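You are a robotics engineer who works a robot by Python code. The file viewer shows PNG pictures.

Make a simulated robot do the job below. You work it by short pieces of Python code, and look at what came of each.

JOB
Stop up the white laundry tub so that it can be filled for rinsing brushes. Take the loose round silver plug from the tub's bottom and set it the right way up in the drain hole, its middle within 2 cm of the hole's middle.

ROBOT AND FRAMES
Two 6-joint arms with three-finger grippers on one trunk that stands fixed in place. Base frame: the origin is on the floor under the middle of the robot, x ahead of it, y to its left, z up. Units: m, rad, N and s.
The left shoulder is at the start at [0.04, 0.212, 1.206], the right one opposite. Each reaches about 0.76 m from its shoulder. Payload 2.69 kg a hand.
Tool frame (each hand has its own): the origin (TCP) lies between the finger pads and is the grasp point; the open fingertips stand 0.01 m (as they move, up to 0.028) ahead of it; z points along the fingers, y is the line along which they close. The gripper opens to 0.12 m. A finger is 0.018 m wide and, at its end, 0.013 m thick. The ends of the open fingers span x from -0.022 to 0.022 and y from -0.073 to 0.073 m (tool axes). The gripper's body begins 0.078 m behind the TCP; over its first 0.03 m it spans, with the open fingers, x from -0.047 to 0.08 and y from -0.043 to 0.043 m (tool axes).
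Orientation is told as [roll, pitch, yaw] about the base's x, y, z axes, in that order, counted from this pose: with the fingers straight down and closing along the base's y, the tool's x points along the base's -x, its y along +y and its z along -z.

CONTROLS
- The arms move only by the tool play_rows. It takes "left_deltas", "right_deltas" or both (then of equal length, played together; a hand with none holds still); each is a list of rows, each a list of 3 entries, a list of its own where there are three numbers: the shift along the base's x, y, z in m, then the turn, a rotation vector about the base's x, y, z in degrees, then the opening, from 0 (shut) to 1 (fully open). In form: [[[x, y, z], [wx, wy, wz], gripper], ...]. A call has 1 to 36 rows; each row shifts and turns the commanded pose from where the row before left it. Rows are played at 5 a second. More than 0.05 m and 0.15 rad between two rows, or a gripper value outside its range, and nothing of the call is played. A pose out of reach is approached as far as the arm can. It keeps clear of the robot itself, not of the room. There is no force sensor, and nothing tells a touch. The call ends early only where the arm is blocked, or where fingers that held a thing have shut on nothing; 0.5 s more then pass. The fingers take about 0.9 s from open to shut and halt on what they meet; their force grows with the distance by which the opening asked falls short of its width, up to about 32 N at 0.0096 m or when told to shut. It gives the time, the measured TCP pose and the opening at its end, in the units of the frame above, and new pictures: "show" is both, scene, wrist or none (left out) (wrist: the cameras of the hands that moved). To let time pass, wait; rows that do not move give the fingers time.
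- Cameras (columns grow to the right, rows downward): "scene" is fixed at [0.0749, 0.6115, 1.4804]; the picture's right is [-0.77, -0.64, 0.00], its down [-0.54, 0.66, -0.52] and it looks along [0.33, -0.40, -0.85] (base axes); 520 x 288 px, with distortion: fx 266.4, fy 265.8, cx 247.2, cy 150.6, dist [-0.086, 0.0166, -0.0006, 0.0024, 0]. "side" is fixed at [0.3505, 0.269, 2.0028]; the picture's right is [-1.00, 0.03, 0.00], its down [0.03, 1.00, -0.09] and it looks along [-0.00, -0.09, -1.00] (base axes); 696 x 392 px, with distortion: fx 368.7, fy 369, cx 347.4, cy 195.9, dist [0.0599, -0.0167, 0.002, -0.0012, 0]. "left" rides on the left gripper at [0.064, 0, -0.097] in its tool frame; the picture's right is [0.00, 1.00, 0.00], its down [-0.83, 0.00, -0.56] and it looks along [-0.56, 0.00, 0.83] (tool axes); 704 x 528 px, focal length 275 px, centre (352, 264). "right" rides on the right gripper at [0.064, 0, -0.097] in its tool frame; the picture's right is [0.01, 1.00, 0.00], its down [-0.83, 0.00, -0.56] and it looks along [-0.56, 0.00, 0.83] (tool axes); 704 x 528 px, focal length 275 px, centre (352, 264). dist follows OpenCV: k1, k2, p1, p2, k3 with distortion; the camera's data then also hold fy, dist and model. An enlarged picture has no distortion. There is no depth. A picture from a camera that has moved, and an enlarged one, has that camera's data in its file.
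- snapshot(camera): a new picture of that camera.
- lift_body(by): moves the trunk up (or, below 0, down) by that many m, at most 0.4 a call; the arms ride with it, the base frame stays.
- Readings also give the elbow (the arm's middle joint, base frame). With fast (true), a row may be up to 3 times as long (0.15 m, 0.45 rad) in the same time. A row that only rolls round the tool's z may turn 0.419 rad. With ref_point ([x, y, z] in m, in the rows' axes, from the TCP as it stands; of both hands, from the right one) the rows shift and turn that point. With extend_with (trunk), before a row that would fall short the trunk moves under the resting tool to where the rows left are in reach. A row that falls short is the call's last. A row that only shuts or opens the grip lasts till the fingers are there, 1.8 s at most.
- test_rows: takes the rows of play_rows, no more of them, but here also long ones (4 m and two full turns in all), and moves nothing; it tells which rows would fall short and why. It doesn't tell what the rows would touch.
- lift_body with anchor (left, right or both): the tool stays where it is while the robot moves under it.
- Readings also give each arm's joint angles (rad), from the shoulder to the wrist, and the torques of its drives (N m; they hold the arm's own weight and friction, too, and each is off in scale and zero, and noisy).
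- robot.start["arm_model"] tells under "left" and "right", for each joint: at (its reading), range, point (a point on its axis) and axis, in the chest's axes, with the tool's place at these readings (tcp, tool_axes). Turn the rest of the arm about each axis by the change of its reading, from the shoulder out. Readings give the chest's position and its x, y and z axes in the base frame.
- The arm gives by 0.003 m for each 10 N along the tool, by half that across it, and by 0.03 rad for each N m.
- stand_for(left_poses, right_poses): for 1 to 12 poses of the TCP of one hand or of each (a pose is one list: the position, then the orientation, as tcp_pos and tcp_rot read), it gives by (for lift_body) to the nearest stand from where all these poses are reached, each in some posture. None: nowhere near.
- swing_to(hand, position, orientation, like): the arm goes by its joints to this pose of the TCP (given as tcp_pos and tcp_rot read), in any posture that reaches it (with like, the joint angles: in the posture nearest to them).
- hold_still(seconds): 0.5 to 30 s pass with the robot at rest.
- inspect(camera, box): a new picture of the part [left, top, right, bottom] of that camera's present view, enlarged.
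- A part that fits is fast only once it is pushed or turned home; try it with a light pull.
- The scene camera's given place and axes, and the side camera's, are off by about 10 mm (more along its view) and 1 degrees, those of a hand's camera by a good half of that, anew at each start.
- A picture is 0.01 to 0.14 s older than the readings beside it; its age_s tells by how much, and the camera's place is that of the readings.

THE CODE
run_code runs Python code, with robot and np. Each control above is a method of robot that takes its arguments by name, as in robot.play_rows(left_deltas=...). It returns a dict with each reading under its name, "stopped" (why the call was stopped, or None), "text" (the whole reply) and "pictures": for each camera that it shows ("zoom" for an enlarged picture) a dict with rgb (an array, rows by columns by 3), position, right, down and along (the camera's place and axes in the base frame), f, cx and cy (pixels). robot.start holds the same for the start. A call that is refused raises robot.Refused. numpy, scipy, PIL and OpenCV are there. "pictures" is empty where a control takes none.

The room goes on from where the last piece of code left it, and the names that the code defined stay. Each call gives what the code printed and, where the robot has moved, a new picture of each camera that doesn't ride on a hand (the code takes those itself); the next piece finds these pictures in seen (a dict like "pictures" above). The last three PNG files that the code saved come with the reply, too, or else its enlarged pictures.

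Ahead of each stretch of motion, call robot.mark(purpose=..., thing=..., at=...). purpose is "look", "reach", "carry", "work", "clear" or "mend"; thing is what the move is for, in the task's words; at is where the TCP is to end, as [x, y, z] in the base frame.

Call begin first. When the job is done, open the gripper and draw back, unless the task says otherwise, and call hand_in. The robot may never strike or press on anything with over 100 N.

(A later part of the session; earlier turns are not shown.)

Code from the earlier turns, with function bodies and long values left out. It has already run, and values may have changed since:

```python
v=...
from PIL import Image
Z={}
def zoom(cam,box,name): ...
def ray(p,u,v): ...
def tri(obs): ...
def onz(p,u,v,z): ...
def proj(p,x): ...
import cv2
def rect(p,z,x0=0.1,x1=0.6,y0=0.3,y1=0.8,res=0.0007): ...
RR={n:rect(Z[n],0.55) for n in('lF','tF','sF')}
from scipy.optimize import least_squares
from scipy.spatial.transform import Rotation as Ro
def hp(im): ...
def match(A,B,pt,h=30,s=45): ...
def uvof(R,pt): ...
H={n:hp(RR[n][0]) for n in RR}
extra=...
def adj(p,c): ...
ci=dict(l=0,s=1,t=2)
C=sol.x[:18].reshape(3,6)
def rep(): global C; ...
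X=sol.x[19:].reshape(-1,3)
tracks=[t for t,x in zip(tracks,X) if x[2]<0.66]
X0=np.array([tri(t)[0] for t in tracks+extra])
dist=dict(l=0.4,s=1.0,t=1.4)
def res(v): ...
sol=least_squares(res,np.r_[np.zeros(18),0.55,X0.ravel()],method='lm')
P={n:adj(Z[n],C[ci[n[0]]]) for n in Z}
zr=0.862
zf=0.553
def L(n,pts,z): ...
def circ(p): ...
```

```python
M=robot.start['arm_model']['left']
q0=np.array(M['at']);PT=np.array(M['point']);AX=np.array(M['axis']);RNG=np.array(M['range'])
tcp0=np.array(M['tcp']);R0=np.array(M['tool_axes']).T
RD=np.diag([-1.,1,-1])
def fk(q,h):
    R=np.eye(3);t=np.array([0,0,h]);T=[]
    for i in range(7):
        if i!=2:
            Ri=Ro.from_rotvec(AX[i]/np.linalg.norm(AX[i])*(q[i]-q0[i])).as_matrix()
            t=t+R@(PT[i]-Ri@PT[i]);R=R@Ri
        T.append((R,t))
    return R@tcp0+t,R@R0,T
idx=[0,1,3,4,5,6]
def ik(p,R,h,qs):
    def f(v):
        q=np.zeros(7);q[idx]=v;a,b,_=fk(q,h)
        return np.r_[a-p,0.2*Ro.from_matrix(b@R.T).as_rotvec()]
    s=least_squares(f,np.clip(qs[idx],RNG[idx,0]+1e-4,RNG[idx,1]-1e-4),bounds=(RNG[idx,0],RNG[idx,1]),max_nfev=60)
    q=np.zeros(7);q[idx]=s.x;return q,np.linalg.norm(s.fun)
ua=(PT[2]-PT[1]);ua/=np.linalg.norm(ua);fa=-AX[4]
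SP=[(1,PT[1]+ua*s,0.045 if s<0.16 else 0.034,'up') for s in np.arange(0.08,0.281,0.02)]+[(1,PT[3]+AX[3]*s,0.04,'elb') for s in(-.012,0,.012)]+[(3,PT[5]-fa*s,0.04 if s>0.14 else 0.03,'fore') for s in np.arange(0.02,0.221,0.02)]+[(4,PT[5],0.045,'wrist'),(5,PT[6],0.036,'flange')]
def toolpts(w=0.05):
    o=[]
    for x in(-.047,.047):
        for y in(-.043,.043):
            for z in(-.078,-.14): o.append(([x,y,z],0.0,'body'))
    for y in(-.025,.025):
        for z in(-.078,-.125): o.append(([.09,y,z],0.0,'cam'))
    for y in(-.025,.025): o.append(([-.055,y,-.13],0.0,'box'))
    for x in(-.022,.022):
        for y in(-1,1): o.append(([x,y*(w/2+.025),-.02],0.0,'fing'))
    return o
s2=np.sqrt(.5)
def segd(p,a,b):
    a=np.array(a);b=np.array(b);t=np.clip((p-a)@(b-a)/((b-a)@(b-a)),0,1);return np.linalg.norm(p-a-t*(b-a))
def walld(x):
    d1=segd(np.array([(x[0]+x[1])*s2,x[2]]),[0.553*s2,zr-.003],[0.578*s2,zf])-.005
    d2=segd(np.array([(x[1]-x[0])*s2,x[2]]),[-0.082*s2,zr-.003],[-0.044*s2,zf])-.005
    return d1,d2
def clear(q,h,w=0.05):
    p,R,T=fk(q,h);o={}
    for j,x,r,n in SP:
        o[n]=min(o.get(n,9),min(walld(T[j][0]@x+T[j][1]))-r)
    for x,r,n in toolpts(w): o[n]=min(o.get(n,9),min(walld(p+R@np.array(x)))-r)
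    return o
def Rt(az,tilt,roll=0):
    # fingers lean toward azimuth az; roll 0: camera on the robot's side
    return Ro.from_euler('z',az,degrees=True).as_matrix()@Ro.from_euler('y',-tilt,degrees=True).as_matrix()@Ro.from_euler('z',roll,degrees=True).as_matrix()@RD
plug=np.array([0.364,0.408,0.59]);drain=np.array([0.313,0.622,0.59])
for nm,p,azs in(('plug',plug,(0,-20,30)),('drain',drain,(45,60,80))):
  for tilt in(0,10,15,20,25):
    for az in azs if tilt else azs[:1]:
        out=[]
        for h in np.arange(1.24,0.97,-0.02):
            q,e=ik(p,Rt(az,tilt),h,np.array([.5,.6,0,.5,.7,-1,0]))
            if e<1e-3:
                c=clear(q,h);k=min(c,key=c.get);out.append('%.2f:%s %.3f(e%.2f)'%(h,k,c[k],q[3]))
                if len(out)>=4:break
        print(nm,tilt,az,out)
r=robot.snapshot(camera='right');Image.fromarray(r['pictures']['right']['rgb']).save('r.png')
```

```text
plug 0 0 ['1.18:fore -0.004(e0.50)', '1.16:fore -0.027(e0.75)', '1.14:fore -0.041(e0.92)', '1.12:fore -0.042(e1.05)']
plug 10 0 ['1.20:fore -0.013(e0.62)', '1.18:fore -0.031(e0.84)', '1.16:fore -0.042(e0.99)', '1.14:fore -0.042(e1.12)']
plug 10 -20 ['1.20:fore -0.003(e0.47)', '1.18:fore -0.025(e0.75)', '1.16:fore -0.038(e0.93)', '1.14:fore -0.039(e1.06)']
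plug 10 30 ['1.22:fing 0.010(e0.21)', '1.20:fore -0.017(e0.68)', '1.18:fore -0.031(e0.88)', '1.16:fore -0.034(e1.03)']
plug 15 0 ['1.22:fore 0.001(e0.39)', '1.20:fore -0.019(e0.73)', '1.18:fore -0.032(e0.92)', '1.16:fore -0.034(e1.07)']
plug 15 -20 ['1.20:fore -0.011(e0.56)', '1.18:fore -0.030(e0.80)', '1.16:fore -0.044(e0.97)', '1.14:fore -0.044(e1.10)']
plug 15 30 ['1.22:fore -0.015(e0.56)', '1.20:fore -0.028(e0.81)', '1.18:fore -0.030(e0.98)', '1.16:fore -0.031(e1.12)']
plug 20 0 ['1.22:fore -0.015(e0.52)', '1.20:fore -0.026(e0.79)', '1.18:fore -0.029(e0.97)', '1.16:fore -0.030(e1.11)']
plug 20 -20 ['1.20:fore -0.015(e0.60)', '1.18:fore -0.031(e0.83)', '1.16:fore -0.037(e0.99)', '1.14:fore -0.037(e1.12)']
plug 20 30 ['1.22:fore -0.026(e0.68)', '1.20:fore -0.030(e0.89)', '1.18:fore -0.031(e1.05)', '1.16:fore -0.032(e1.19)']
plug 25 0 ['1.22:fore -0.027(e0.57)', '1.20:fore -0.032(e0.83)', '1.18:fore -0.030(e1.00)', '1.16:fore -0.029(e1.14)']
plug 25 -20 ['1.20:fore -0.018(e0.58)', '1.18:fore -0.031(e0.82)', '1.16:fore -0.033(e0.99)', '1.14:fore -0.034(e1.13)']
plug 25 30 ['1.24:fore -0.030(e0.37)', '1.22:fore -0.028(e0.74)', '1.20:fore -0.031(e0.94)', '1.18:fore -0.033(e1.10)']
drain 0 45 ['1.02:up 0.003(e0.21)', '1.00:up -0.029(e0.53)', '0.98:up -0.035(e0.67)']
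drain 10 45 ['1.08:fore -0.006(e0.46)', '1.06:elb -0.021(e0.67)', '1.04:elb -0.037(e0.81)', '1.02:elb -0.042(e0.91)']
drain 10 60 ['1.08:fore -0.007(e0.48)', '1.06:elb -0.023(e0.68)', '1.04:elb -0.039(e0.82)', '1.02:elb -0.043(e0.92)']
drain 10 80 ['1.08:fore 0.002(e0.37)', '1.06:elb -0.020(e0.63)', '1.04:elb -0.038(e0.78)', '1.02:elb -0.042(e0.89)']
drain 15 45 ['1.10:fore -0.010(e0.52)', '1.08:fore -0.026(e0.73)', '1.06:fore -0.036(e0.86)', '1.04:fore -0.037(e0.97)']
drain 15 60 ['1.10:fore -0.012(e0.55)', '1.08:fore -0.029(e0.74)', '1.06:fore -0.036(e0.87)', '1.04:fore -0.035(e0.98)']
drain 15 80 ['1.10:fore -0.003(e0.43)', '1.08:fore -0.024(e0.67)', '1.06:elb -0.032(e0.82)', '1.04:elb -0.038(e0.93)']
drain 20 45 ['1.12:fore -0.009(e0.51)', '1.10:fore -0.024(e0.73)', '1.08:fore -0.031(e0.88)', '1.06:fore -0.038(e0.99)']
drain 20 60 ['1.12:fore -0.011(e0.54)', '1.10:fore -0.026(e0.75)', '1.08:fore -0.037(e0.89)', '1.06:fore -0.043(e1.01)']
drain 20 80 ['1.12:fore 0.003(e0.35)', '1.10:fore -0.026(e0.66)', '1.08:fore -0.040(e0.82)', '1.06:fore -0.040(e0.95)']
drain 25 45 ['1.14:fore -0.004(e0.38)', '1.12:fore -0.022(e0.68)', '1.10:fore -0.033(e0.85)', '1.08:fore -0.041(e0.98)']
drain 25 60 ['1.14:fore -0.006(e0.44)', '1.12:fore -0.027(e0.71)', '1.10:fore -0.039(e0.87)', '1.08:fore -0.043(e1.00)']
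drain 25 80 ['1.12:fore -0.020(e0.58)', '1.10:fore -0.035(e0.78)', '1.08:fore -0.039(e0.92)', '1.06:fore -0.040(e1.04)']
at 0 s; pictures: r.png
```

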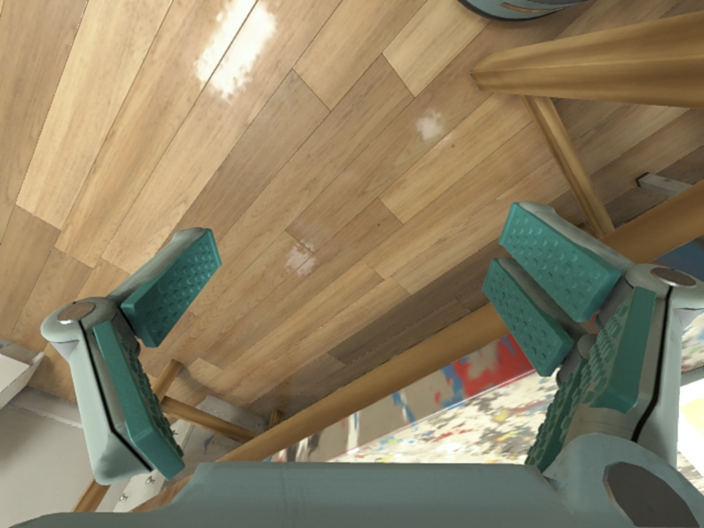

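```python
def ikh(p,R,e,qs=np.array([.6,.6,0,.2,.7,-1,0]),h0=1.1):
    id2=[0,1,4,5,6]
    def f(v):
        q=np.zeros(7);q[id2]=v[:5];q[3]=e;a,b,_=fk(q,v[5])
        return np.r_[a-p,0.2*Ro.from_matrix(b@R.T).as_rotvec()]
    s=least_squares(f,np.r_[qs[id2],h0],max_nfev=60)
    q=np.zeros(7);q[id2]=s.x[:5];q[3]=e;return q,s.x[5],np.linalg.norm(s.fun)
fmt=lambda c:{k:round(float(v),3) for k,v in c.items()}
for nm,p,azs in(('plug',plug,(-45,0,45,90)),('drain',drain,(0,45,90,135))):
  for tilt in(0,6,12,18):
    for az in azs if tilt else (45,):
      for e in (0.12,0.25):
        R=Rt(az,tilt,45-az)
        q,h,er=ikh(p,R,e)
        print(nm,tilt,az,e,'h %.3f'%h,'%.4f'%er,q.round(2),fmt(clear(q,h)))
zoom('side',[340,190,540,302],'tarm');zoom('scene',[220,100,420,240],'sarm');zoom('scene',[305,0,435,72],'rarm')
```

```text
0.6 ] {'up': 0.091, 'elb': 0.08, 'fore': 0.007, 'wrist': 0.002, 'flange': 0.014, 'body': 0.009, 'cam': 0.027, 'box': 0.027, 'fing': 0.009}
plug 18 -45 0.12 h 1.186 0.0000 [ 0.56  0.48  0.    0.12  0.99 -0.83 -0.18] {'up': 0.081, 'elb': 0.072, 'fore': 0.019, 'wrist': 0.101, 'flange': 0.089, 'body': 0.051, 'cam': 0.048, 'box': 0.088, 'fing': 0.022}
plug 18 -45 0.25 h 1.187 0.0000 [ 0.49  0.48  0.    0.25  0.97 -0.86 -0.1 ] {'up': 0.077, 'elb': 0.064, 'fore': 0.01, 'wrist': 0.101, 'flange': 0.089, 'body': 0.051, 'cam': 0.048, 'box': 0.088, 'fing': 0.022}
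plug 18 0 0.12 h 1.226 0.0000 [ 0.48  0.38  0.    0.12  0.92 -0.47 -0.14] {'up': 0.108, 'elb': 0.094, 'fore': 0.009, 'wrist': 0.053, 'flange': 0.071, 'body': 0.041, 'cam': 0.025, 'box': 0.078, 'fing': 0.018}
plug 18 0 0.25 h 1.226 0.0000 [ 0.42  0.38  0.    0.25  0.84 -0.52 -0.02] {'up': 0.106, 'elb': 0.089, 'fore': 0.003, 'wrist': 0.053, 'flange': 0.071, 'body': 0.041, 'cam': 0.025, 'box': 0.078, 'fing': 0.018}
plug 18 45 0.12 h 1.233 0.0000 [ 0.51  0.28  0.    0.12  0.13 -0.4   0.56] {'up': 0.114, 'elb': 0.102, 'fore': -0.003, 'wrist': 0.033, 'flange': 0.038, 'body': 0.023, 'cam': 0.015, 'box': 0.048, 'fing': 0.011}
plug 18 45 0.25 h 1.233 0.0000 [ 0.45  0.28  0.    0.25  0.12 -0.47  0.59] {'up': 0.113, 'elb': 0.097, 'fore': -0.008, 'wrist': 0.033, 'flange': 0.038, 'body': 0.023, 'cam': 0.015, 'box': 0.048, 'fing': 0.011}
plug 18 90 0.12 h 1.205 0.0000 [ 0.62  0.24  0.    0.12 -0.17 -0.72  0.78] {'up': 0.097, 'elb': 0.088, 'fore': 0.006, 'wrist': -0.014, 'flange': 0.002, 'body': -0.001, 'cam': 0.019, 'box': 0.018, 'fing': 0.008}
plug 18 90 0.25 h 1.205 0.0000 [ 0.56  0.24  0.    0.25 -0.15 -0.79  0.76] {'up': 0.093, 'elb': 0.081, 'fore': -0.001, 'wrist': -0.014, 'flange': 0.002, 'body': -0.001, 'cam': 0.019, 'box': 0.018, 'fing': 0.008}
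drain 0 45 0.12 h 1.017 0.0000 [ 0.84  0.88  0.    0.12  0.58 -1.23 -0.16] {'up': 0.011, 'elb': 0.029, 'fore': 0.025, 'wrist': 0.217, 'flange': 0.223, 'body': 0.207, 'cam': 0.164, 'box': 0.233, 'fing': 0.199}
drain 0 45 0.25 h 1.018 0.0000 [ 0.74  0.88  0.    0.25  0.63 -1.28 -0.11] {'up': -0.001, 'elb': 0.015, 'fore': 0.017, 'wrist': 0.217, 'flange': 0.223, 'body': 0.207, 'cam': 0.164, 'box': 0.233, 'fing': 0.199}
drain 6 0 0.12 h 1.043 0.0000 [ 0.73  0.88  0.    0.12  0.77 -1.11 -0.23] {'up': 0.018, 'elb': 0.03, 'fore': 0.021, 'wrist': 0.201, 'flange': 0.21, 'body': 0.2, 'cam': 0.157, 'box': 0.244, 'fing': 0.201}
drain 6 0 0.25 h 1.044 0.0000 [ 0.64  0.88  0.    0.25  0.81 -1.16 -0.17] {'up': 0.006, 'elb': 0.015, 'fore': 0.011, 'wrist': 0.201, 'flange': 0.21, 'body': 0.2, 'cam': 0.157, 'box': 0.244, 'fing': 0.201}
drain 6 45 0.12 h 1.063 0.0000 [ 0.71  0.83  0.    0.12  0.69 -1.02 -0.17] {'up': 0.025, 'elb': 0.034, 'fore': 0.023, 'wrist': 0.194, 'flange': 0.205, 'body': 0.196, 'cam': 0.153, 'box': 0.234, 'fing': 0.199}
drain 6 45 0.25 h 1.064 0.0000 [ 0.62  0.83  0.    0.25  0.72 -1.07 -0.11] {'up': 0.015, 'elb': 0.02, 'fore': 0.012, 'wrist': 0.194, 'flange': 0.205, 'body': 0.196, 'cam': 0.153, 'box': 0.234, 'fing': 0.199}
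drain 6 90 0.12 h 1.056 0.0000 [ 0.76  0.81  0.    0.12  0.54 -1.06 -0.09] {'up': 0.023, 'elb': 0.035, 'fore': 0.024, 'wrist': 0.201, 'flange': 0.21, 'body': 0.2, 'cam': 0.157, 'box': 0.224, 'fing': 0.197}
drain 6 90 0.25 h 1.057 0.0000 [ 0.67  0.82  0.    0.25  0.58 -1.12 -0.04] {'up': 0.011, 'elb': 0.02, 'fore': 0.014, 'wrist': 0.201, 'flange': 0.21, 'body': 0.2, 'cam': 0.157, 'box': 0.224, 'fing': 0.197}
drain 6 135 0.12 h 1.025 0.0000 [ 0.85  0.83  0.    0.12  0.44 -1.2  -0.07] {'up': 0.014, 'elb': 0.031, 'fore': 0.026, 'wrist': 0.198, 'flange': 0.208, 'body': 0.201, 'cam': 0.164, 'box': 0.22, 'fing': 0.197}
drain 6 135 0.25 h 1.026 0.0000 [ 0.76  0.83  0.    0.25  0.49 -1.26 -0.03] {'up': 0.001, 'elb': 0.017, 'fore': 0.018, 'wrist': 0.198, 'flange': 0.208, 'body': 0.201, 'cam': 0.164, 'box': 0.22, 'fing': 0.197}
drain 12 0 0.12 h 1.062 0.0000 [ 0.64  0.88  0.    0.12  0.96 -1.02 -0.33] {'up': 0.022, 'elb': 0.029, 'fore': 0.017, 'wrist': 0.184, 'flange': 0.198, 'body': 0.19, 'cam': 0.148, 'box': 0.254, 'fing': 0.202}
drain 12 0 0.25 h 1.063 0.0000 [ 0.55  0.88  0.    0.25  1.   -1.05 -0.26] {'up': 0.013, 'elb': 0.015, 'fore': 0.006, 'wrist': 0.184, 'flange': 0.198, 'body': 0.19, 'cam': 0.148, 'box': 0.254, 'fing': 0.202}
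drain 12 45 0.12 h 1.097 0.0000 [ 0.61  0.79  0.    0.12  0.78 -0.84 -0.19] {'up': 0.038, 'elb': 0.039, 'fore': 0.023, 'wrist': 0.171, 'flange': 0.188, 'body': 0.182, 'cam': 0.141, 'box': 0.234, 'fing': 0.198}
drain 12 45 0.25 h 1.098 0.0000 [ 0.53  0.79  0.    0.25  0.79 -0.88 -0.12] {'up': 0.03, 'elb': 0.026, 'fore': 0.012, 'wrist': 0.171, 'flange': 0.188, 'body': 0.182, 'cam': 0.141, 'box': 0.234, 'fing': 0.198}
drain 12 90 0.12 h 1.085 0.0000 [ 0.7   0.75  0.    0.12  0.47 -0.92 -0.  ] {'up': 0.033, 'elb': 0.039, 'fore': 0.024, 'wrist': 0.184, 'flange': 0.198, 'body': 0.19, 'cam': 0.148, 'box': 0.214, 'fing': 0.196}
drain 12 90 0.25 h 1.086 0.0000 [ 0.62  0.75  0.    0.25  0.5  -0.98  0.04] {'up': 0.022, 'elb': 0.024, 'fore': 0.012, 'wrist': 0.184, 'flange': 0.198, 'body': 0.19, 'cam': 0.148, 'box': 0.214, 'fing': 0.196}
drain 12 135 0.12 h 1.028 0.0000 [ 0.86  0.79  0.    0.12  0.29 -1.19  0.01] {'up': 0.014, 'elb': 0.031, 'fore': 0.026, 'wrist': 0.175, 'flange': 0.191, 'body': 0.187, 'cam': 0.163, 'box': 0.206, 'fing': 0.195}
drain 12 135 0.25 h 1.029 0.0000 [ 0.78  0.79  0.    0.25  0.34 -1.26  0.04] {'up': 0.001, 'elb': 0.016, 'fore': 0.018, 'wrist': 0.175, 'flange': 0.191, 'body': 0.187, 'cam': 0.163, 'box': 0.206, 'fing': 0.195}
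drain 18 0 0.12 h 1.074 0.0000 [ 0.56  0.88  0.    0.12  1.17 -0.94 -0.45] {'up': 0.024, 'elb': 0.025, 'fore': 0.012, 'wrist': 0.168, 'flange': 0.186, 'body': 0.179, 'cam': 0.14, 'box': 0.265, 'fing': 0.204}
drain 18 0 0.25 h 1.075 0.0000 [ 0.46  0.88  0.    0.25  1.2  -0.96 -0.36] {'up': 0.018, 'elb': 0.012, 'fore': 0.002, 'wrist': 0.168, 'flange': 0.186, 'body': 0.179, 'cam': 0.14, 'box': 0.265, 'fing': 0.204}
drain 18 45 0.12 h 1.122 0.0000 [ 0.54  0.75  0.    0.12  0.87 -0.66 -0.23] {'up': 0.047, 'elb': 0.042, 'fore': 0.022, 'wrist': 0.148, 'flange': 0.171, 'body': 0.168, 'cam': 0.13, 'box': 0.234, 'fing': 0.198}
drain 18 45 0.25 h 1.123 0.0000 [ 0.46  0.75  0.    0.25  0.85 -0.7  -0.14] {'up': 0.042, 'elb': 0.031, 'fore': 0.012, 'wrist': 0.148, 'flange': 0.171, 'body': 0.168, 'cam': 0.13, 'box': 0.234, 'fing': 0.198}
drain 18 90 0.12 h 1.106 0.0000 [ 0.66  0.7   0.    0.12  0.35 -0.79  0.12] {'up': 0.038, 'elb': 0.04, 'fore': 0.023, 'wrist': 0.168, 'flange': 0.186, 'body': 0.179, 'cam': 0.14, 'box': 0.204, 'fing': 0.195}
drain 18 90 0.25 h 1.107 0.0000 [ 0.58  0.7   0.    0.25  0.37 -0.86  0.16] {'up': 0.03, 'elb': 0.027, 'fore': 0.011, 'wrist': 0.168, 'flange': 0.186, 'body': 0.179, 'cam': 0.14, 'box': 0.204, 'fing': 0.195}
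drain 18 135 0.12 h 1.026 0.0000 [ 0.88  0.75  0.    0.12  0.14 -1.2   0.1 ] {'up': 0.01, 'elb': 0.028, 'fore': 0.025, 'wrist': 0.152, 'flange': 0.174, 'body': 0.174, 'cam': 0.163, 'box': 0.193, 'fing': 0.194}
drain 18 135 0.25 h 1.027 0.0000 [ 0.8   0.75  0.    0.25  0.19 -1.27  0.12] {'up': -0.002, 'elb': 0.014, 'fore': 0.017, 'wrist': 0.152, 'flange': 0.174, 'body': 0.174, 'cam': 0.163, 'box': 0.193, 'fing': 0.194}
tarm (390, 696, 3) {'position': array([0.3505, 0.269 , 2.0028]), 'right': array([-0.9995,  0.0316,  0.    ]), 'down': array([ 0.0315,  0.9956, -0.088 ]), 'along': array([-0.0028, -0.088 , -0.9961]), 'f': 1289.5, 'cx': 28.3, 'cy': 21.0, 'age_s': 0.113}
sarm (289, 520, 3) {'position': array([0.0749, 0.6115, 1.4804]), 'right': array([-0.7714, -0.6363,  0.    ]), 'down': array([-0.5429,  0.6582, -0.5215]), 'along': array([ 0.3318, -0.4023, -0.8532]), 'f': 527.1, 'cx': 109.3, 'cy': 103.7, 'age_s': 0.109}
rarm (289, 520, 3) {'position': array([0.0749, 0.6115, 1.4804]), 'right': array([-0.7714, -0.6363,  0.    ]), 'down': array([-0.5429,  0.6582, -0.5215]), 'along': array([ 0.3318, -0.4023, -0.8532]), 'f': 950.2, 'cx': -199.8, 'cy': 572.7, 'age_s': 0.109}
at 0 s; pictures: tarm.png, sarm.png, rarm.png
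```

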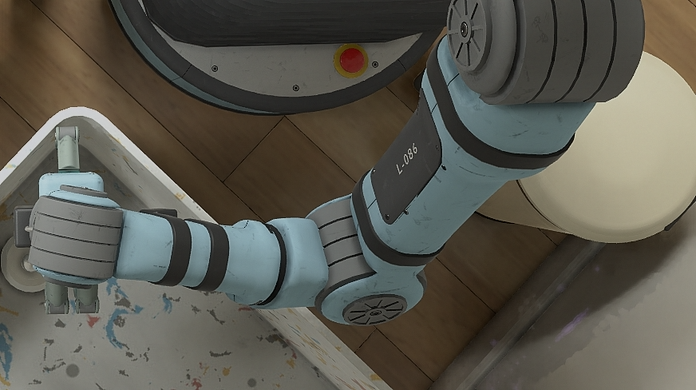

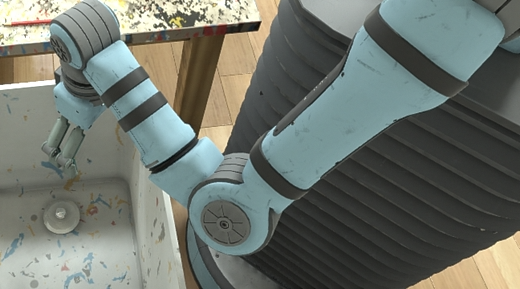

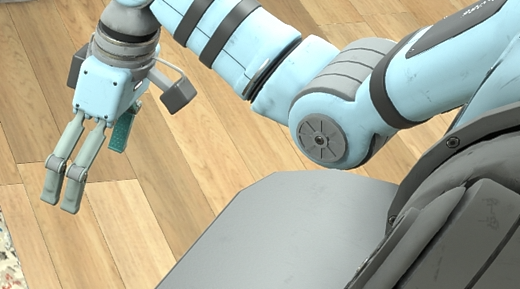

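```python
for tilt,az in((0,45),(5,-45),(5,0),(5,45),(8,-45),(8,0),(8,45),(5,-135)):
    for e in (0.12,0.25):
        q,h,er=ikh(plug,Rt(az,tilt,45-az),e)
        print(tilt,az,e,'h %.3f'%h,q.round(2),fmt(clear(q,h)))
qn=np.array(robot.start['left_joint angles']);_,_,T=fk(qn,1.2054)
for n in('tarm','sarm'):
    p=adj(Z[n],C[ci[n[0]]]);im=cv2.resize(Z[n]['rgb'],None,fx=2,fy=2,interpolation=cv2.INTER_CUBIC)
    for j,x,r,_ in SP:
        X=T[j][0]@x+T[j][1];uv=proj(p,X)*2
        cv2.circle(im,tuple(int(a) for a in uv),int(2*r*p['f']/((X-p['position'])@p['along'])),(255,0,0),1)
    Image.fromarray(im).save(n+'o.png')
```

```text
0 45 0.12 h 1.187 [ 0.65  0.38  0.    0.12  0.4  -0.85  0.28] {'up': 0.086, 'elb': 0.08, 'fore': 0.024, 'wrist': 0.035, 'flange': 0.039, 'body': 0.024, 'cam': 0.042, 'box': 0.047, 'fing': 0.012}
0 45 0.25 h 1.188 [ 0.59  0.38  0.    0.25  0.4  -0.91  0.32] {'up': 0.08, 'elb': 0.071, 'fore': 0.015, 'wrist': 0.035, 'flange': 0.039, 'body': 0.024, 'cam': 0.042, 'box': 0.047, 'fing': 0.012}
5 -45 0.12 h 1.190 [ 0.63  0.4   0.    0.12  0.56 -0.82  0.15] {'up': 0.087, 'elb': 0.081, 'fore': 0.025, 'wrist': 0.054, 'flange': 0.053, 'body': 0.031, 'cam': 0.049, 'box': 0.058, 'fing': 0.014}
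5 -45 0.25 h 1.191 [ 0.56  0.41  0.    0.25  0.55 -0.88  0.21] {'up': 0.081, 'elb': 0.071, 'fore': 0.016, 'wrist': 0.054, 'flange': 0.053, 'body': 0.031, 'cam': 0.049, 'box': 0.058, 'fing': 0.014}
5 0 0.12 h 1.202 [ 0.6   0.38  0.    0.12  0.5  -0.73  0.21] {'up': 0.095, 'elb': 0.087, 'fore': 0.023, 'wrist': 0.048, 'flange': 0.049, 'body': 0.029, 'cam': 0.044, 'box': 0.055, 'fing': 0.014}
5 0 0.25 h 1.203 [ 0.54  0.38  0.    0.25  0.49 -0.79  0.26] {'up': 0.09, 'elb': 0.078, 'fore': 0.014, 'wrist': 0.048, 'flange': 0.049, 'body': 0.029, 'cam': 0.044, 'box': 0.055, 'fing': 0.014}
5 45 0.12 h 1.204 [ 0.61  0.35  0.    0.12  0.36 -0.72  0.32] {'up': 0.096, 'elb': 0.089, 'fore': 0.022, 'wrist': 0.034, 'flange': 0.039, 'body': 0.024, 'cam': 0.04, 'box': 0.047, 'fing': 0.012}
5 45 0.25 h 1.205 [ 0.55  0.35  0.    0.25  0.36 -0.78  0.36] {'up': 0.091, 'elb': 0.08, 'fore': 0.013, 'wrist': 0.034, 'flange': 0.039, 'body': 0.024, 'cam': 0.04, 'box': 0.047, 'fing': 0.012}
8 -45 0.12 h 1.191 [ 0.61  0.42  0.    0.12  0.66 -0.81  0.08] {'up': 0.087, 'elb': 0.08, 'fore': 0.024, 'wrist': 0.065, 'flange': 0.061, 'body': 0.036, 'cam': 0.048, 'box': 0.065, 'fing': 0.016}
8 -45 0.25 h 1.192 [ 0.54  0.42  0.    0.25  0.65 -0.87  0.14] {'up': 0.082, 'elb': 0.071, 'fore': 0.015, 'wrist': 0.065, 'flange': 0.061, 'body': 0.036, 'cam': 0.048, 'box': 0.065, 'fing': 0.016}
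8 0 0.12 h 1.209 [ 0.57  0.38  0.    0.12  0.57 -0.66  0.15] {'up': 0.099, 'elb': 0.09, 'fore': 0.022, 'wrist': 0.056, 'flange': 0.055, 'body': 0.032, 'cam': 0.039, 'box': 0.06, 'fing': 0.014}
8 0 0.25 h 1.210 [ 0.51  0.38  0.    0.25  0.55 -0.72  0.21] {'up': 0.095, 'elb': 0.082, 'fore': 0.014, 'wrist': 0.056, 'flange': 0.055, 'body': 0.032, 'cam': 0.039, 'box': 0.06, 'fing': 0.014}
8 45 0.12 h 1.213 [ 0.58  0.33  0.    0.12  0.33 -0.64  0.35] {'up': 0.102, 'elb': 0.093, 'fore': 0.021, 'wrist': 0.034, 'flange': 0.039, 'body': 0.024, 'cam': 0.034, 'box': 0.047, 'fing': 0.012}
8 45 0.25 h 1.213 [ 0.52  0.33  0.    0.25  0.32 -0.71  0.39] {'up': 0.098, 'elb': 0.085, 'fore': 0.013, 'wrist': 0.034, 'flange': 0.039, 'body': 0.024, 'cam': 0.034, 'box': 0.047, 'fing': 0.012}
5 -135 0.12 h 1.167 [ 0.7   0.4   0.    0.12  0.42 -0.98  0.25] {'up': 0.073, 'elb': 0.071, 'fore': 0.028, 'wrist': 0.034, 'flange': 0.039, 'body': 0.024, 'cam': 0.043, 'box': 0.046, 'fing': 0.012}
5 -135 0.25 h 1.167 [ 0.63  0.41  0.    0.25  0.43 -1.05  0.29] {'up': 0.066, 'elb': 0.059, 'fore': 0.018, 'wrist': 0.034, 'flange': 0.039, 'body': 0.024, 'cam': 0.043, 'box': 0.046, 'fing': 0.012}
at 0 s; pictures: tarmo.png, sarmo.png
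```

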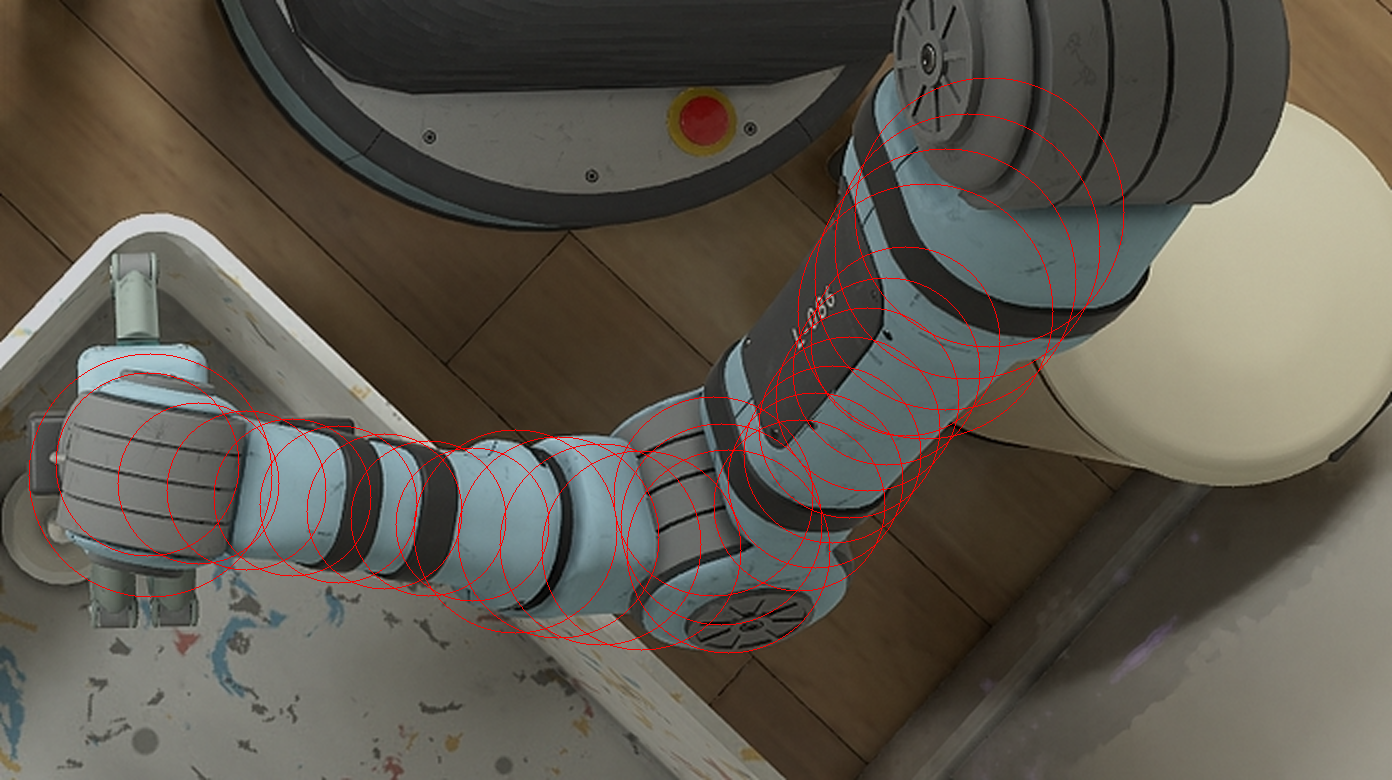

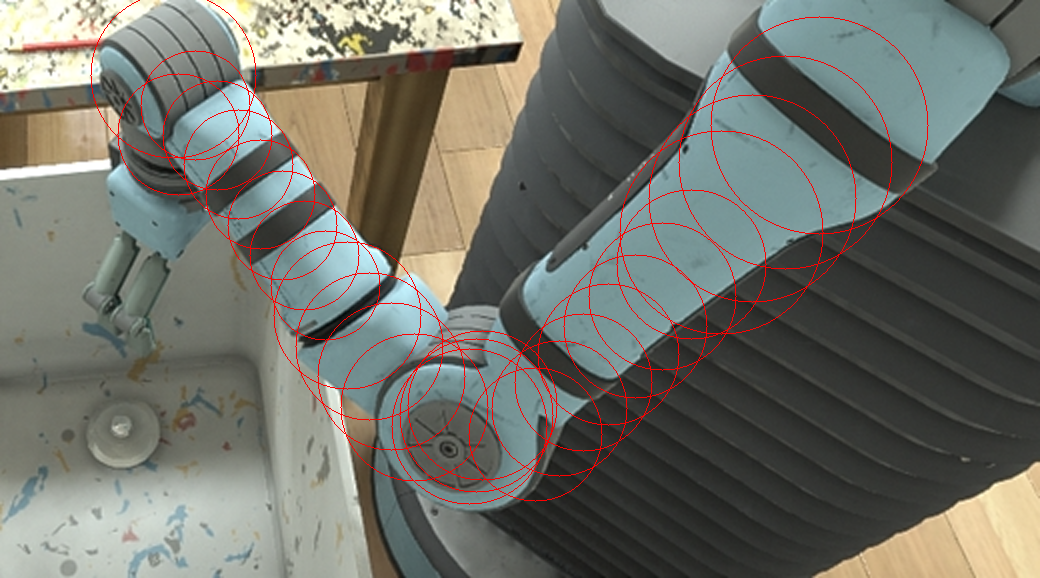

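```python
SP=[(j,x,(0.038 if (n=='up' and r<0.04) else r),n) for j,x,r,n in SP]
def toolpts(w=0.05):
    o=[]
    for x in(-.028,.028):
        for y in(-.043,.043):
            for z in(-.078,-.14): o.append(([x,y,z],0.0,'body'))
    for y in(-.02,.02):
        for z in(-.085,-.125): o.append(([.092,y,z],0.0,'cam'));o.append(([-.048,y,z],0.0,'box'))
    for x in(-1,1):
        o.append(([x*.012,-(w/2+.022),-.02],0.0,'fing'));o.append(([x*.025,(w/2+.022),-.02],0.0,'fing'))
        o.append(([x*.009,-(w/2+.013),.028 if w<.08 else .015],0.0,'fing'))
    return o
def rot_of(r): return Ro.from_euler('xyz',r).as_matrix()@RD
def mkrows(p0,Ra,poses):
    rows=[]
    for p,R,g in poses:
        rows.append([(p-p0).tolist(),Ro.from_matrix(R@Ra.T).as_rotvec(degrees=True).tolist(),float(g)]);p0,Ra=p,R
    return rows
def slerp(Ra,Rb,s): return Ro.from_rotvec(Ro.from_matrix(Rb@Ra.T).as_rotvec()*s).as_matrix()@Ra
def check(poses,h,q,verbose=True):
    m=9
    for p,R,g in poses:
        q,e=ik(p,R,h,q);c=clear(q,h,g*.12);k=min(c,key=c.get);m=min(m,c[k])
        if verbose: print(p.round(3),q.round(2),'%.4f'%e,k,round(c[k],3))
    return m
Rg=Rt(-10,8);pg=np.array([0.364,0.408,0.596])-np.r_[Rg[:2,2]*0.02,0]
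qg,hg,_=ikh(pg,Rg,0.14);print(pg,qg,hg,fmt(clear(qg,hg,0.045)))
up=0.065;h1=1.2054+up
pa=np.array(robot.start['left_tcp_pos'])+[0,0,up];Ra=rot_of(robot.start['left_tcp_rot'])
def approach(pa,Ra,h1,N=14):
    pb=pg+[0,0,h1-hg];out=[]
    for i in range(1,N+1):
        t=i/N;s=t*t*(3-2*t);sx=1-(1-s)**3
        out.append((pa+(pb-pa)*np.array([sx,sx,s]),slerp(Ra,Rg,sx),1-(1-.375)*min(1,t/0.36)))
    return out
ps=approach(pa,Ra,h1);print(check(ps,h1,qn))
print(robot.test_rows(left_deltas=mkrows(pa,Ra,ps))['text'])
print(fk(qn,1.2054)[0])
```

```text
[0.36125883 0.40848334 0.596     ] [ 0.56091936  0.38774951  0.          0.14        0.61179862 -0.69342435
 -0.8355918 ] 1.2144685889189915 {'up': 0.099, 'elb': 0.094, 'fore': 0.027, 'wrist': 0.062, 'flange': 0.06, 'body': 0.032, 'cam': 0.061, 'box': 0.03, 'fing': 0.03}
[0.328 0.347 0.886] [ 0.13  0.59  0.    1.9   0.65 -1.97  0.19] 0.0000 fing 0.017
[0.332 0.354 0.876] [ 0.12  0.6   0.    1.86  0.64 -1.9   0.15] 0.0000 fing 0.022
[0.337 0.364 0.861] [ 0.1   0.61  0.    1.8   0.64 -1.81  0.08] 0.0000 fing 0.028
[0.343 0.375 0.842] [ 0.09  0.61  0.    1.71  0.63 -1.71 -0.  ] 0.0000 fing 0.034
[0.349 0.386 0.82 ] [ 0.09  0.6   0.    1.61  0.62 -1.61 -0.09] 0.0000 fing 0.041
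[0.354 0.394 0.796] [ 0.1   0.58  0.    1.5   0.6  -1.5  -0.18] 0.0000 fing 0.043
[0.357 0.4   0.771] [ 0.11  0.55  0.    1.37  0.58 -1.4  -0.26] 0.0000 box 0.042
[0.359 0.405 0.745] [ 0.14  0.52  0.    1.24  0.56 -1.3  -0.34] 0.0000 box 0.042
[0.36  0.407 0.721] [ 0.18  0.49  0.    1.09  0.55 -1.2  -0.41] 0.0000 fing 0.04
[0.361 0.408 0.699] [ 0.23  0.46  0.    0.94  0.54 -1.11 -0.48] 0.0000 fing 0.039
[0.361 0.408 0.68 ] [ 0.28  0.43  0.    0.78  0.54 -1.01 -0.55] 0.0000 fing 0.037
[0.361 0.408 0.665] [ 0.35  0.41  0.    0.6   0.55 -0.91 -0.62] 0.0000 fing 0.036
[0.361 0.408 0.655] [ 0.43  0.4   0.    0.42  0.57 -0.82 -0.7 ] 0.0000 fing 0.035
[0.361 0.408 0.652] [ 0.49  0.39  0.    0.28  0.59 -0.76 -0.77] 0.0000 fing 0.035
0.017437794794405936
every row is in reach
[0.3263189  0.34398622 0.82338947]
at 0 s; pictures: scene, side
```

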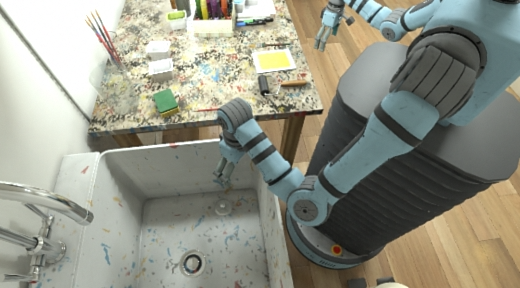

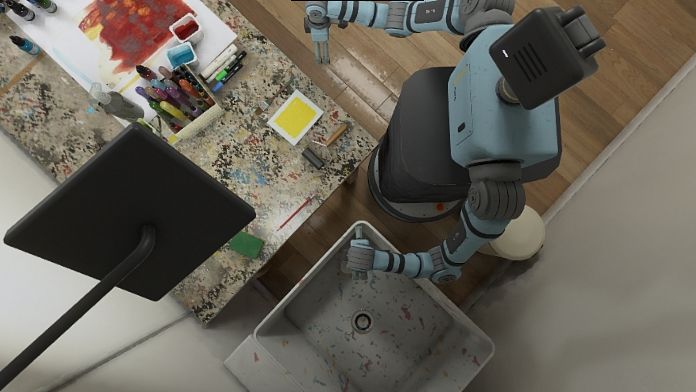

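```python
p_s=np.array(robot.start['left_tcp_pos'])
for e in(0.04,0.08,0.12,0.16,0.21,0.26,0.3,0.35,0.4,0.5):
    q,h,_=ikh(pg,Rg,e);q2,h2,_=ikh(np.array([.311,.62,.596]),Rt(45,8),e);print(e,round(h,4),round(min(clear(q,h,.045).values()),3),round(h2,4),fmt(clear(q2,h2,.045)))
for dz in(0.005,0.002,0,-0.001,-0.002,-0.004,-0.007,-0.01,-0.02,-0.04):
    pp=[(p+[0,0,dz*(i==len(ps)-1)],R,g) for i,(p,R,g) in enumerate(ps)]
    print(dz,robot.test_rows(left_deltas=mkrows(pa,Ra,pp))['text'])
rpy=lambda R:Ro.from_matrix(R@RD.T).as_euler('xyz')
print(robot.stand_for(left_poses=[list(pg)+list(rpy(Rg))])['text'])
print(robot.stand_for(left_poses=[[.311,.62,.596]+list(rpy(Rt(45,8)))])['text'])
```

```text
0.04 1.2123 0.03 1.0836 {'up': 0.039, 'elb': 0.051, 'fore': 0.035, 'wrist': 0.184, 'flange': 0.197, 'body': 0.207, 'cam': 0.145, 'box': 0.235, 'fing': 0.205}
0.08 1.2134 0.03 1.0852 {'up': 0.037, 'elb': 0.047, 'fore': 0.031, 'wrist': 0.184, 'flange': 0.197, 'body': 0.207, 'cam': 0.145, 'box': 0.235, 'fing': 0.205}
0.12 1.2142 0.028 1.0863 {'up': 0.034, 'elb': 0.042, 'fore': 0.028, 'wrist': 0.184, 'flange': 0.197, 'body': 0.207, 'cam': 0.145, 'box': 0.235, 'fing': 0.205}
0.16 1.2147 0.026 1.087 {'up': 0.031, 'elb': 0.038, 'fore': 0.024, 'wrist': 0.184, 'flange': 0.197, 'body': 0.207, 'cam': 0.145, 'box': 0.235, 'fing': 0.205}
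0.21 1.2149 0.022 1.0874 {'up': 0.027, 'elb': 0.033, 'fore': 0.02, 'wrist': 0.184, 'flange': 0.197, 'body': 0.207, 'cam': 0.145, 'box': 0.235, 'fing': 0.205}
0.26 1.2147 0.019 1.087 {'up': 0.024, 'elb': 0.027, 'fore': 0.016, 'wrist': 0.184, 'flange': 0.197, 'body': 0.207, 'cam': 0.145, 'box': 0.235, 'fing': 0.205}
0.3 1.2142 0.016 1.0863 {'up': 0.021, 'elb': 0.023, 'fore': 0.012, 'wrist': 0.184, 'flange': 0.197, 'body': 0.207, 'cam': 0.145, 'box': 0.235, 'fing': 0.205}
0.35 1.2132 0.013 1.0848 {'up': 0.017, 'elb': 0.018, 'fore': 0.008, 'wrist': 0.184, 'flange': 0.197, 'body': 0.207, 'cam': 0.145, 'box': 0.235, 'fing': 0.205}
0.4 1.2117 0.009 1.0826 {'up': 0.014, 'elb': 0.012, 'fore': 0.004, 'wrist': 0.184, 'flange': 0.197, 'body': 0.207, 'cam': 0.145, 'box': 0.235, 'fing': 0.205}
0.5 1.2074 0.002 1.0763 {'up': 0.007, 'elb': 0.001, 'fore': -0.005, 'wrist': 0.184, 'flange': 0.197, 'body': 0.207, 'cam': 0.145, 'box': 0.235, 'fing': 0.205}
0.005 every row is in reach
0.002 every row is in reach
0 every row is in reach
-0.001 every row is in reach
-0.002 every row is in reach
-0.004 left hand would fall short: row 14 (row 14: the arm is stretched; short by 0.005 m and 0.0 rad; the last pose is in reach with the trunk moved by -0.1 m; with extend_with the robot looks for a place from which the rows are in reach)
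-0.007 left hand would fall short: row 14 (row 14: the arm is stretched; short by 0.008 m and 0.0 rad; the last pose is in reach with the trunk moved by -0.1 m; with extend_with the robot looks for a place from which the rows are in reach)
-0.01 left hand would fall short: row 14 (row 14: the arm is stretched; short by 0.011 m and 0.0 rad; the last pose is in reach with the trunk moved by -0.1 m; with extend_with the robot looks for a place from which the rows are in reach)
-0.02 left hand would fall short: row 14 (row 14: the arm is stretched; short by 0.021 m and 0.0 rad; the last pose is in reach with the trunk moved by -0.1 m; with extend_with the robot looks for a place from which the rows are in reach)
-0.04 left hand would fall short: row 14 (row 14: the arm is stretched; short by 0.041 m and 0.0 rad; the last pose is in reach with the trunk moved by -0.1 m; with extend_with the robot looks for a place from which the rows are in reach)
by: -0.2
by: -0.3
at 0 s; pictures: scene, side
```

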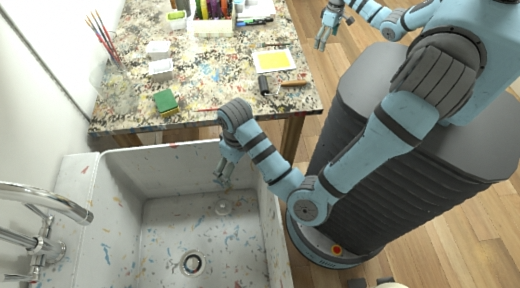

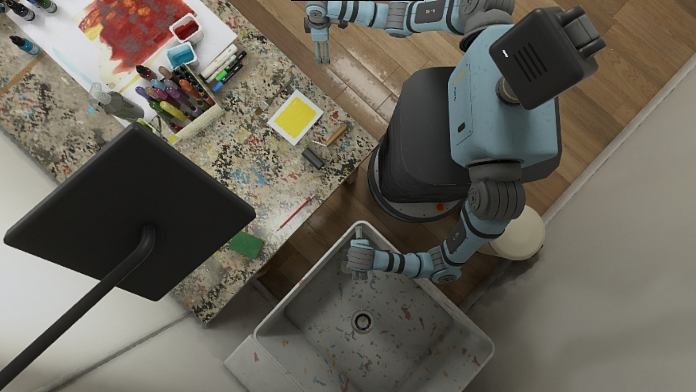

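```python
robot.mark(purpose='reach',thing='silver plug',at=[float(a) for a in pg])
r=robot.lift_body(by=0.06);print(r['text'])
pa=np.array(r['left_tcp_pos']);Ra=rot_of(r['left_tcp_rot']);h1=r['chest position'][2]
qg,hg,_=ikh(pg,Rg,0.33)
ps=approach(pa,Ra,h1,N=13);m=check(ps,h1,np.array(r['left_joint angles']),False);print(m)
if m>0.012 and r['stopped'] is None:
    r=robot.play_rows(left_deltas=mkrows(pa,Ra,ps),show='wrist');print(r['text'])
    Image.fromarray(r['pictures']['left']['rgb']).save('w.png')
    print(fmt(clear(np.array(r['left_joint angles']),r['chest position'][2],.045)),fk(np.array(r['left_joint angles']),r['chest position'][2])[0],ps[-1][0],rpy(Rg))
```

```text
t: 1.3
left_tcp_pos: [0.3266, 0.3447, 0.8843]
left_tcp_rot: [-0.002, 0.0, -0.001]
left_grip_width: 0.1199
left_joint angles: [0.136, 0.585, 0.0, 1.911, 0.642, -1.988, 0.204]
left_joint torques: [8.21, 6.41, 0.82, 4.72, 0.0, -0.21, -0.14]
left_elbow: [0.1026, 0.3747, 1.0291]
right_tcp_pos: [0.4285, -0.3553, 0.8578]
right_tcp_rot: [-0.001, 0.004, 0.002]
right_grip_width: 0.1202
right_joint angles: [0.496, 0.386, 0.0, 1.325, 0.349, -1.838, -0.096]
right_joint torques: [13.4, 4.39, 1.73, 4.92, 0.01, 0.15, -0.01]
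right_elbow: [0.1949, -0.3227, 1.0395]
trunk travel left (down, up): [-0.393, 0.104]
chest position: [0.0007, -0.0012, 1.2666]
chest axes: [[1.0, 0.0, -0.0003], [0.0, 1.0, 0.0001], [0.0003, -0.0001, 1.0]]
0.015830923669772592
t: 4.4
left_tcp_pos: [0.3632, 0.4076, 0.6492]
left_tcp_rot: [-0.003, -0.144, -0.177]
left_grip_width: 0.044
left_joint angles: [0.447, 0.393, 0.0, 0.375, 0.574, -0.796, -0.726]
left_joint torques: [9.81, 6.27, 0.57, 3.36, 0.05, 0.1, -0.24]
left_elbow: [0.1834, 0.3251, 1.0324]
right_tcp_pos: [0.4282, -0.3544, 0.8576]
right_tcp_rot: [-0.001, 0.002, 0.002]
right_grip_width: 0.1202
right_joint angles: [0.496, 0.386, 0.0, 1.328, 0.351, -1.84, -0.094]
right_joint torques: [13.65, 3.75, 1.77, 4.49, -0.02, 0.19, -0.07]
right_elbow: [0.1949, -0.3227, 1.0395]
left joints allow a turn about the tool's z of: [2.269, -3.84]
trunk travel left (down, up): [-0.393, 0.104]
chest position: [0.0009, -0.0012, 1.2663]
chest axes: [[1.0, 0.0, -0.0004], [0.0, 1.0, 0.0001], [0.0004, -0.0001, 1.0]]
{'up': 0.141, 'elb': 0.131, 'fore': 0.057, 'wrist': 0.067, 'flange': 0.065, 'body': 0.036, 'cam': 0.063, 'box': 0.035, 'fing': 0.034} [0.36110998 0.40787013 0.64914378] [0.36125883 0.40848334 0.64897729] [ 0.         -0.13962634 -0.17453293]
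at 4 s; pictures: scene, side, w.png
```

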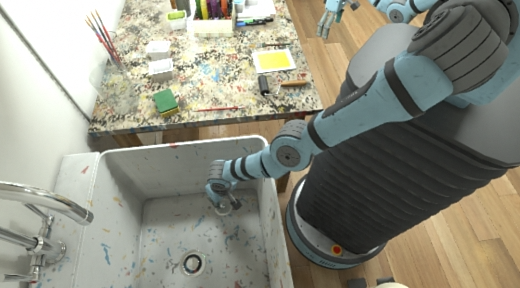

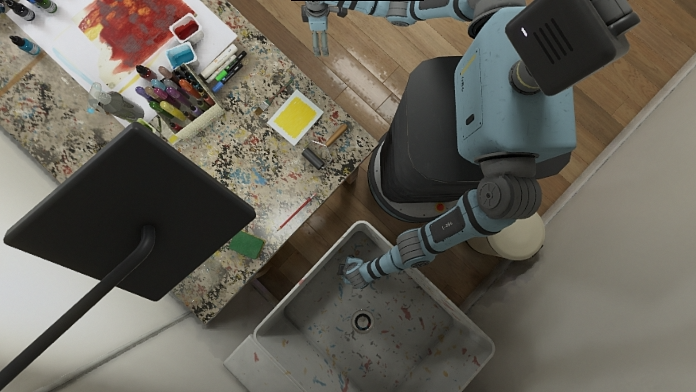

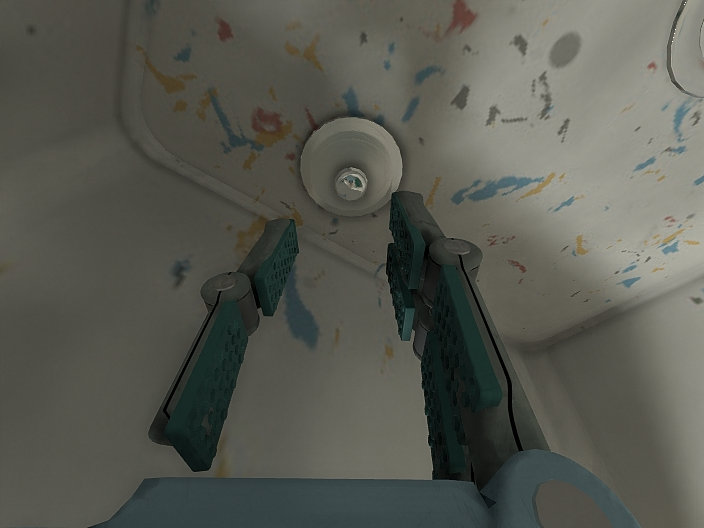

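```python
r1=r;Z['m0']=r['pictures']['left'];print({a:b for a,b in Z['m0'].items() if a!='rgb'})
zoom('left',[272,106,432,226],'mp');zoom('left',[230,175,470,355],'mf');zoom('scene',[190,150,310,222],'s2')
```

```text
{'position': array([0.2869, 0.4195, 0.7355]), 'right': array([ 1.819e-01,  9.833e-01, -1.000e-04]), 'down': array([ 0.7315, -0.1351,  0.6683]), 'along': array([ 0.6572, -0.1217, -0.7439]), 'f': 275.2, 'cx': 352.0, 'cy': 264.0, 'age_s': 0.111}
mp (528, 704, 3) {'position': array([0.2869, 0.4195, 0.7355]), 'right': array([ 1.819e-01,  9.833e-01, -1.000e-04]), 'down': array([ 0.7315, -0.1351,  0.6683]), 'along': array([ 0.6572, -0.1217, -0.7439]), 'f': 1210.7, 'cx': 352.0, 'cy': 695.2, 'age_s': 0.111}
mf (528, 704, 3) {'position': array([0.2869, 0.4195, 0.7355]), 'right': array([ 1.819e-01,  9.833e-01, -1.000e-04]), 'down': array([ 0.7315, -0.1351,  0.6683]), 'along': array([ 0.6572, -0.1217, -0.7439]), 'f': 807.2, 'cx': 357.9, 'cy': 261.1, 'age_s': 0.111}
s2 (289, 520, 3) {'position': array([0.0749, 0.6115, 1.4804]), 'right': array([-0.7714, -0.6363,  0.    ]), 'down': array([-0.5429,  0.6582, -0.5215]), 'along': array([ 0.3318, -0.4023, -0.8532]), 'f': 1054.8, 'cx': 249.1, 'cy': 2.1, 'age_s': 0.093}
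at 4 s; pictures: mp.png, mf.png, s2.png
```

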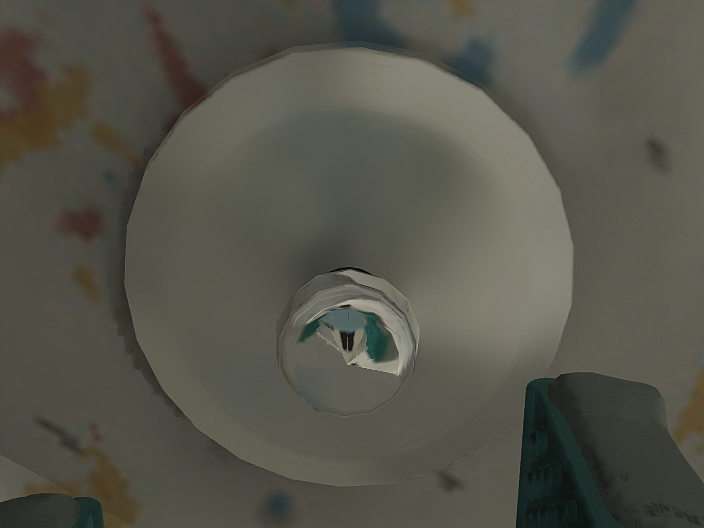

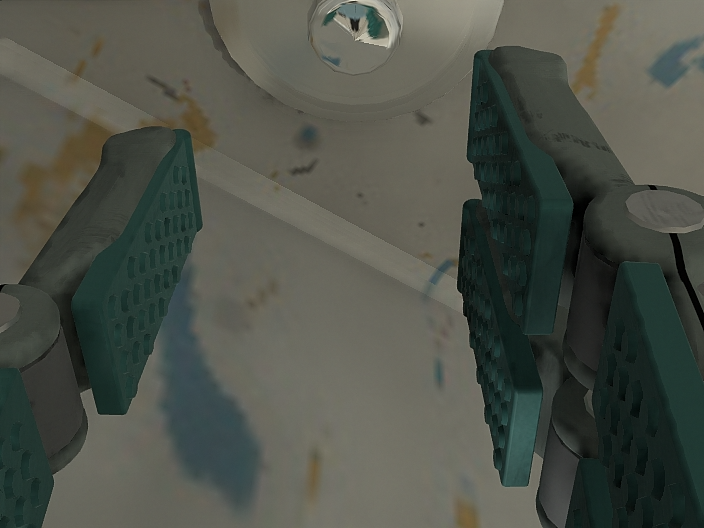

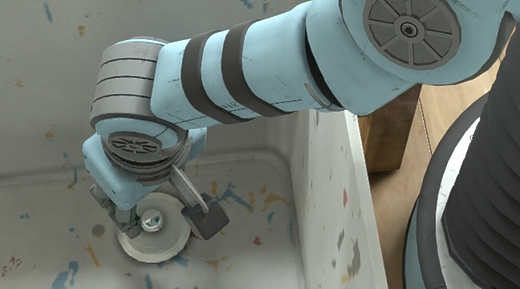

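```python
def adjh(p,c):
    B=np.c_[p['right'],p['down'],p['along']];return adj(p,np.r_[B@c[:3],B@c[3:]])
ci['m']=0;dist['m']=0.25
def cam(n,C): return adjh(Z[n],C[0]) if ci[n[0]]==0 else adj(Z[n],C[ci[n[0]]])
RR['m0']=rect(Z['m0'],0.55);H['m0']=hp(RR['m0'][0])
pts=cv2.goodFeaturesToTrack(np.abs(H['lF']).sum(2),200,0.002,22)[:,0].astype(int)
tr2=[]
for p in pts:
    X=np.array([0.6-p[0]*0.0007,0.3+p[1]*0.0007])
    if np.linalg.norm(X-[.31,.625])<.07 or np.linalg.norm(X-[.364,.41])<.052 or X.sum()<0.62 or X[1]-X[0]<0: continue
    m=match(H['lF'],H['m0'],p,h=20,s=20)
    if not m: continue
    t=[('lF',*uvof(RR['lF'],p)),('m0',*uvof(RR['m0'],m))]
    m=match(H['lF'],H['sF'],p,h=20,s=35)
    if m: t.append(('sF',*uvof(RR['sF'],m)))
    tr2.append(t)
print(len(tr2))
tracks1=tracks;tracks=tracks1+tr2
extra=extra[:4]+[extra[5],[('lp',363.5,298.5),('mp',348,365)],[('lp',360,293),('sp',259,125),('mp',349,350)]]
X0=np.array([tri(t)[0] for t in tracks+extra])
p1=np.array(r1['left_tcp_pos']);R1=rot_of(r1['left_tcp_rot'])
tips=[(.009,-1,189,131),(-.009,-1,202,228),(.022,1,473,53),(.004,1,468,158),(-.004,1,463,203),(-.022,1,457,288)]
def res(v):
    C=v[:18].reshape(3,6);zf=v[18];zt,wt=v[19:21];dm=v[21:27];X=v[27:].reshape(-1,3);r=[]
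    r+=list(C[0]/np.array([.0035]*3+[.006]*3))+list(C[1]/np.array([.007]*3+[.011]*3))+list(C[2]/np.array([.007]*3+[.011]*3))+list(dm/np.array([.0005]*3+[.0015]*3))
    P={n:cam(n,C) for n in Z}
    for n in P:
        if n[0]=='m':P[n]=adj(P[n],dm)
    for i,(t,x) in enumerate(zip(tracks+extra,X)):
        for n,u,w in t: r+=list((proj(P[n],x)-[u,w])/Z[n]['f']*dist[n[0]]/(0.0004 if i<len(tracks) else 0.002))
        if i<len(tracks): r.append((x[2]-zf)/0.001)
    r+=list((proj(P['tB'],[0.3266,0.3443,0.85])-[326,225])/2)
    r+=[(zt-.026)/.002,(wt-.022)/.001]
    for x,sg,u,w in tips: r+=list((proj(P['mf'],p1+R1@[x,sg*wt,zt])-[u,w])/4)
    return np.array(r)
sol=least_squares(res,np.r_[np.zeros(18),0.55,.026,.022,np.zeros(6),X0.ravel()],method='lm')
v=sol.x;C=v[:18].reshape(3,6);sd=np.sqrt(np.diag(np.linalg.inv(sol.jac.T@sol.jac)))
print(sol.cost,C.round(4),v[18:27].round(4),sd[18:21].round(4));print(v[27:].reshape(-1,3)[-len(extra):].round(4),sd[27:].reshape(-1,3)[-len(extra):].round(4),sol.fun[-12:].round(1))
P={n:(adj(cam(n,C),v[21:27]) if n[0]=='m' else cam(n,C)) for n in Z}
mrim=[(125,270),(145,170),(182,112),(232,72),(293,48),(360,44),(428,57),(487,88),(532,135),(562,190),(574,250),(570,315),(400,482),(340,487),(283,477),(230,453),(185,417),(150,373)]
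for z in np.arange(.548,.566,.003):
    print(round(z,3),circ(L('lp',[(195,272),(217,190),(275,128),(345,104),(415,114),(467,148),(503,230),(482,328),(415,397),(330,415),(250,388),(208,338)],z)),circ(L('sp',[(171,150),(190,95),(225,64),(265,54),(320,68),(357,135),(340,195),(260,234),(200,212)],z)),circ(L('mp',mrim,z)))
for z in np.arange(.566,.586,.003): print(round(z,3),L('mp',[(348,365)],z).round(4),circ(L('mp',[(280,350),(290,385),(315,409),(345,416),(378,409),(403,388),(417,350),(405,315),(350,287),(295,313)],z)),L('lp',[(363.5,298.5)],z).round(4))
```

```text
17
Traceback (most recent call last):
  File "code20", line 36, in <module>
    sol=least_squares(res,np.r_[np.zeros(18),0.55,.026,.022,np.zeros(6),X0.ravel()],method='lm')
  File "code20", line 26, in res
    P={n:cam(n,C) for n in Z}
         ~~~^^^^^
  File "code20", line 4, in cam
    def cam(n,C): return adjh(Z[n],C[0]) if ci[n[0]]==0 else adj(Z[n],C[ci[n[0]]])
                                            ~~^^^^^^
KeyError: 'r'
at 4 s; pictures: none, as the robot has not moved
```

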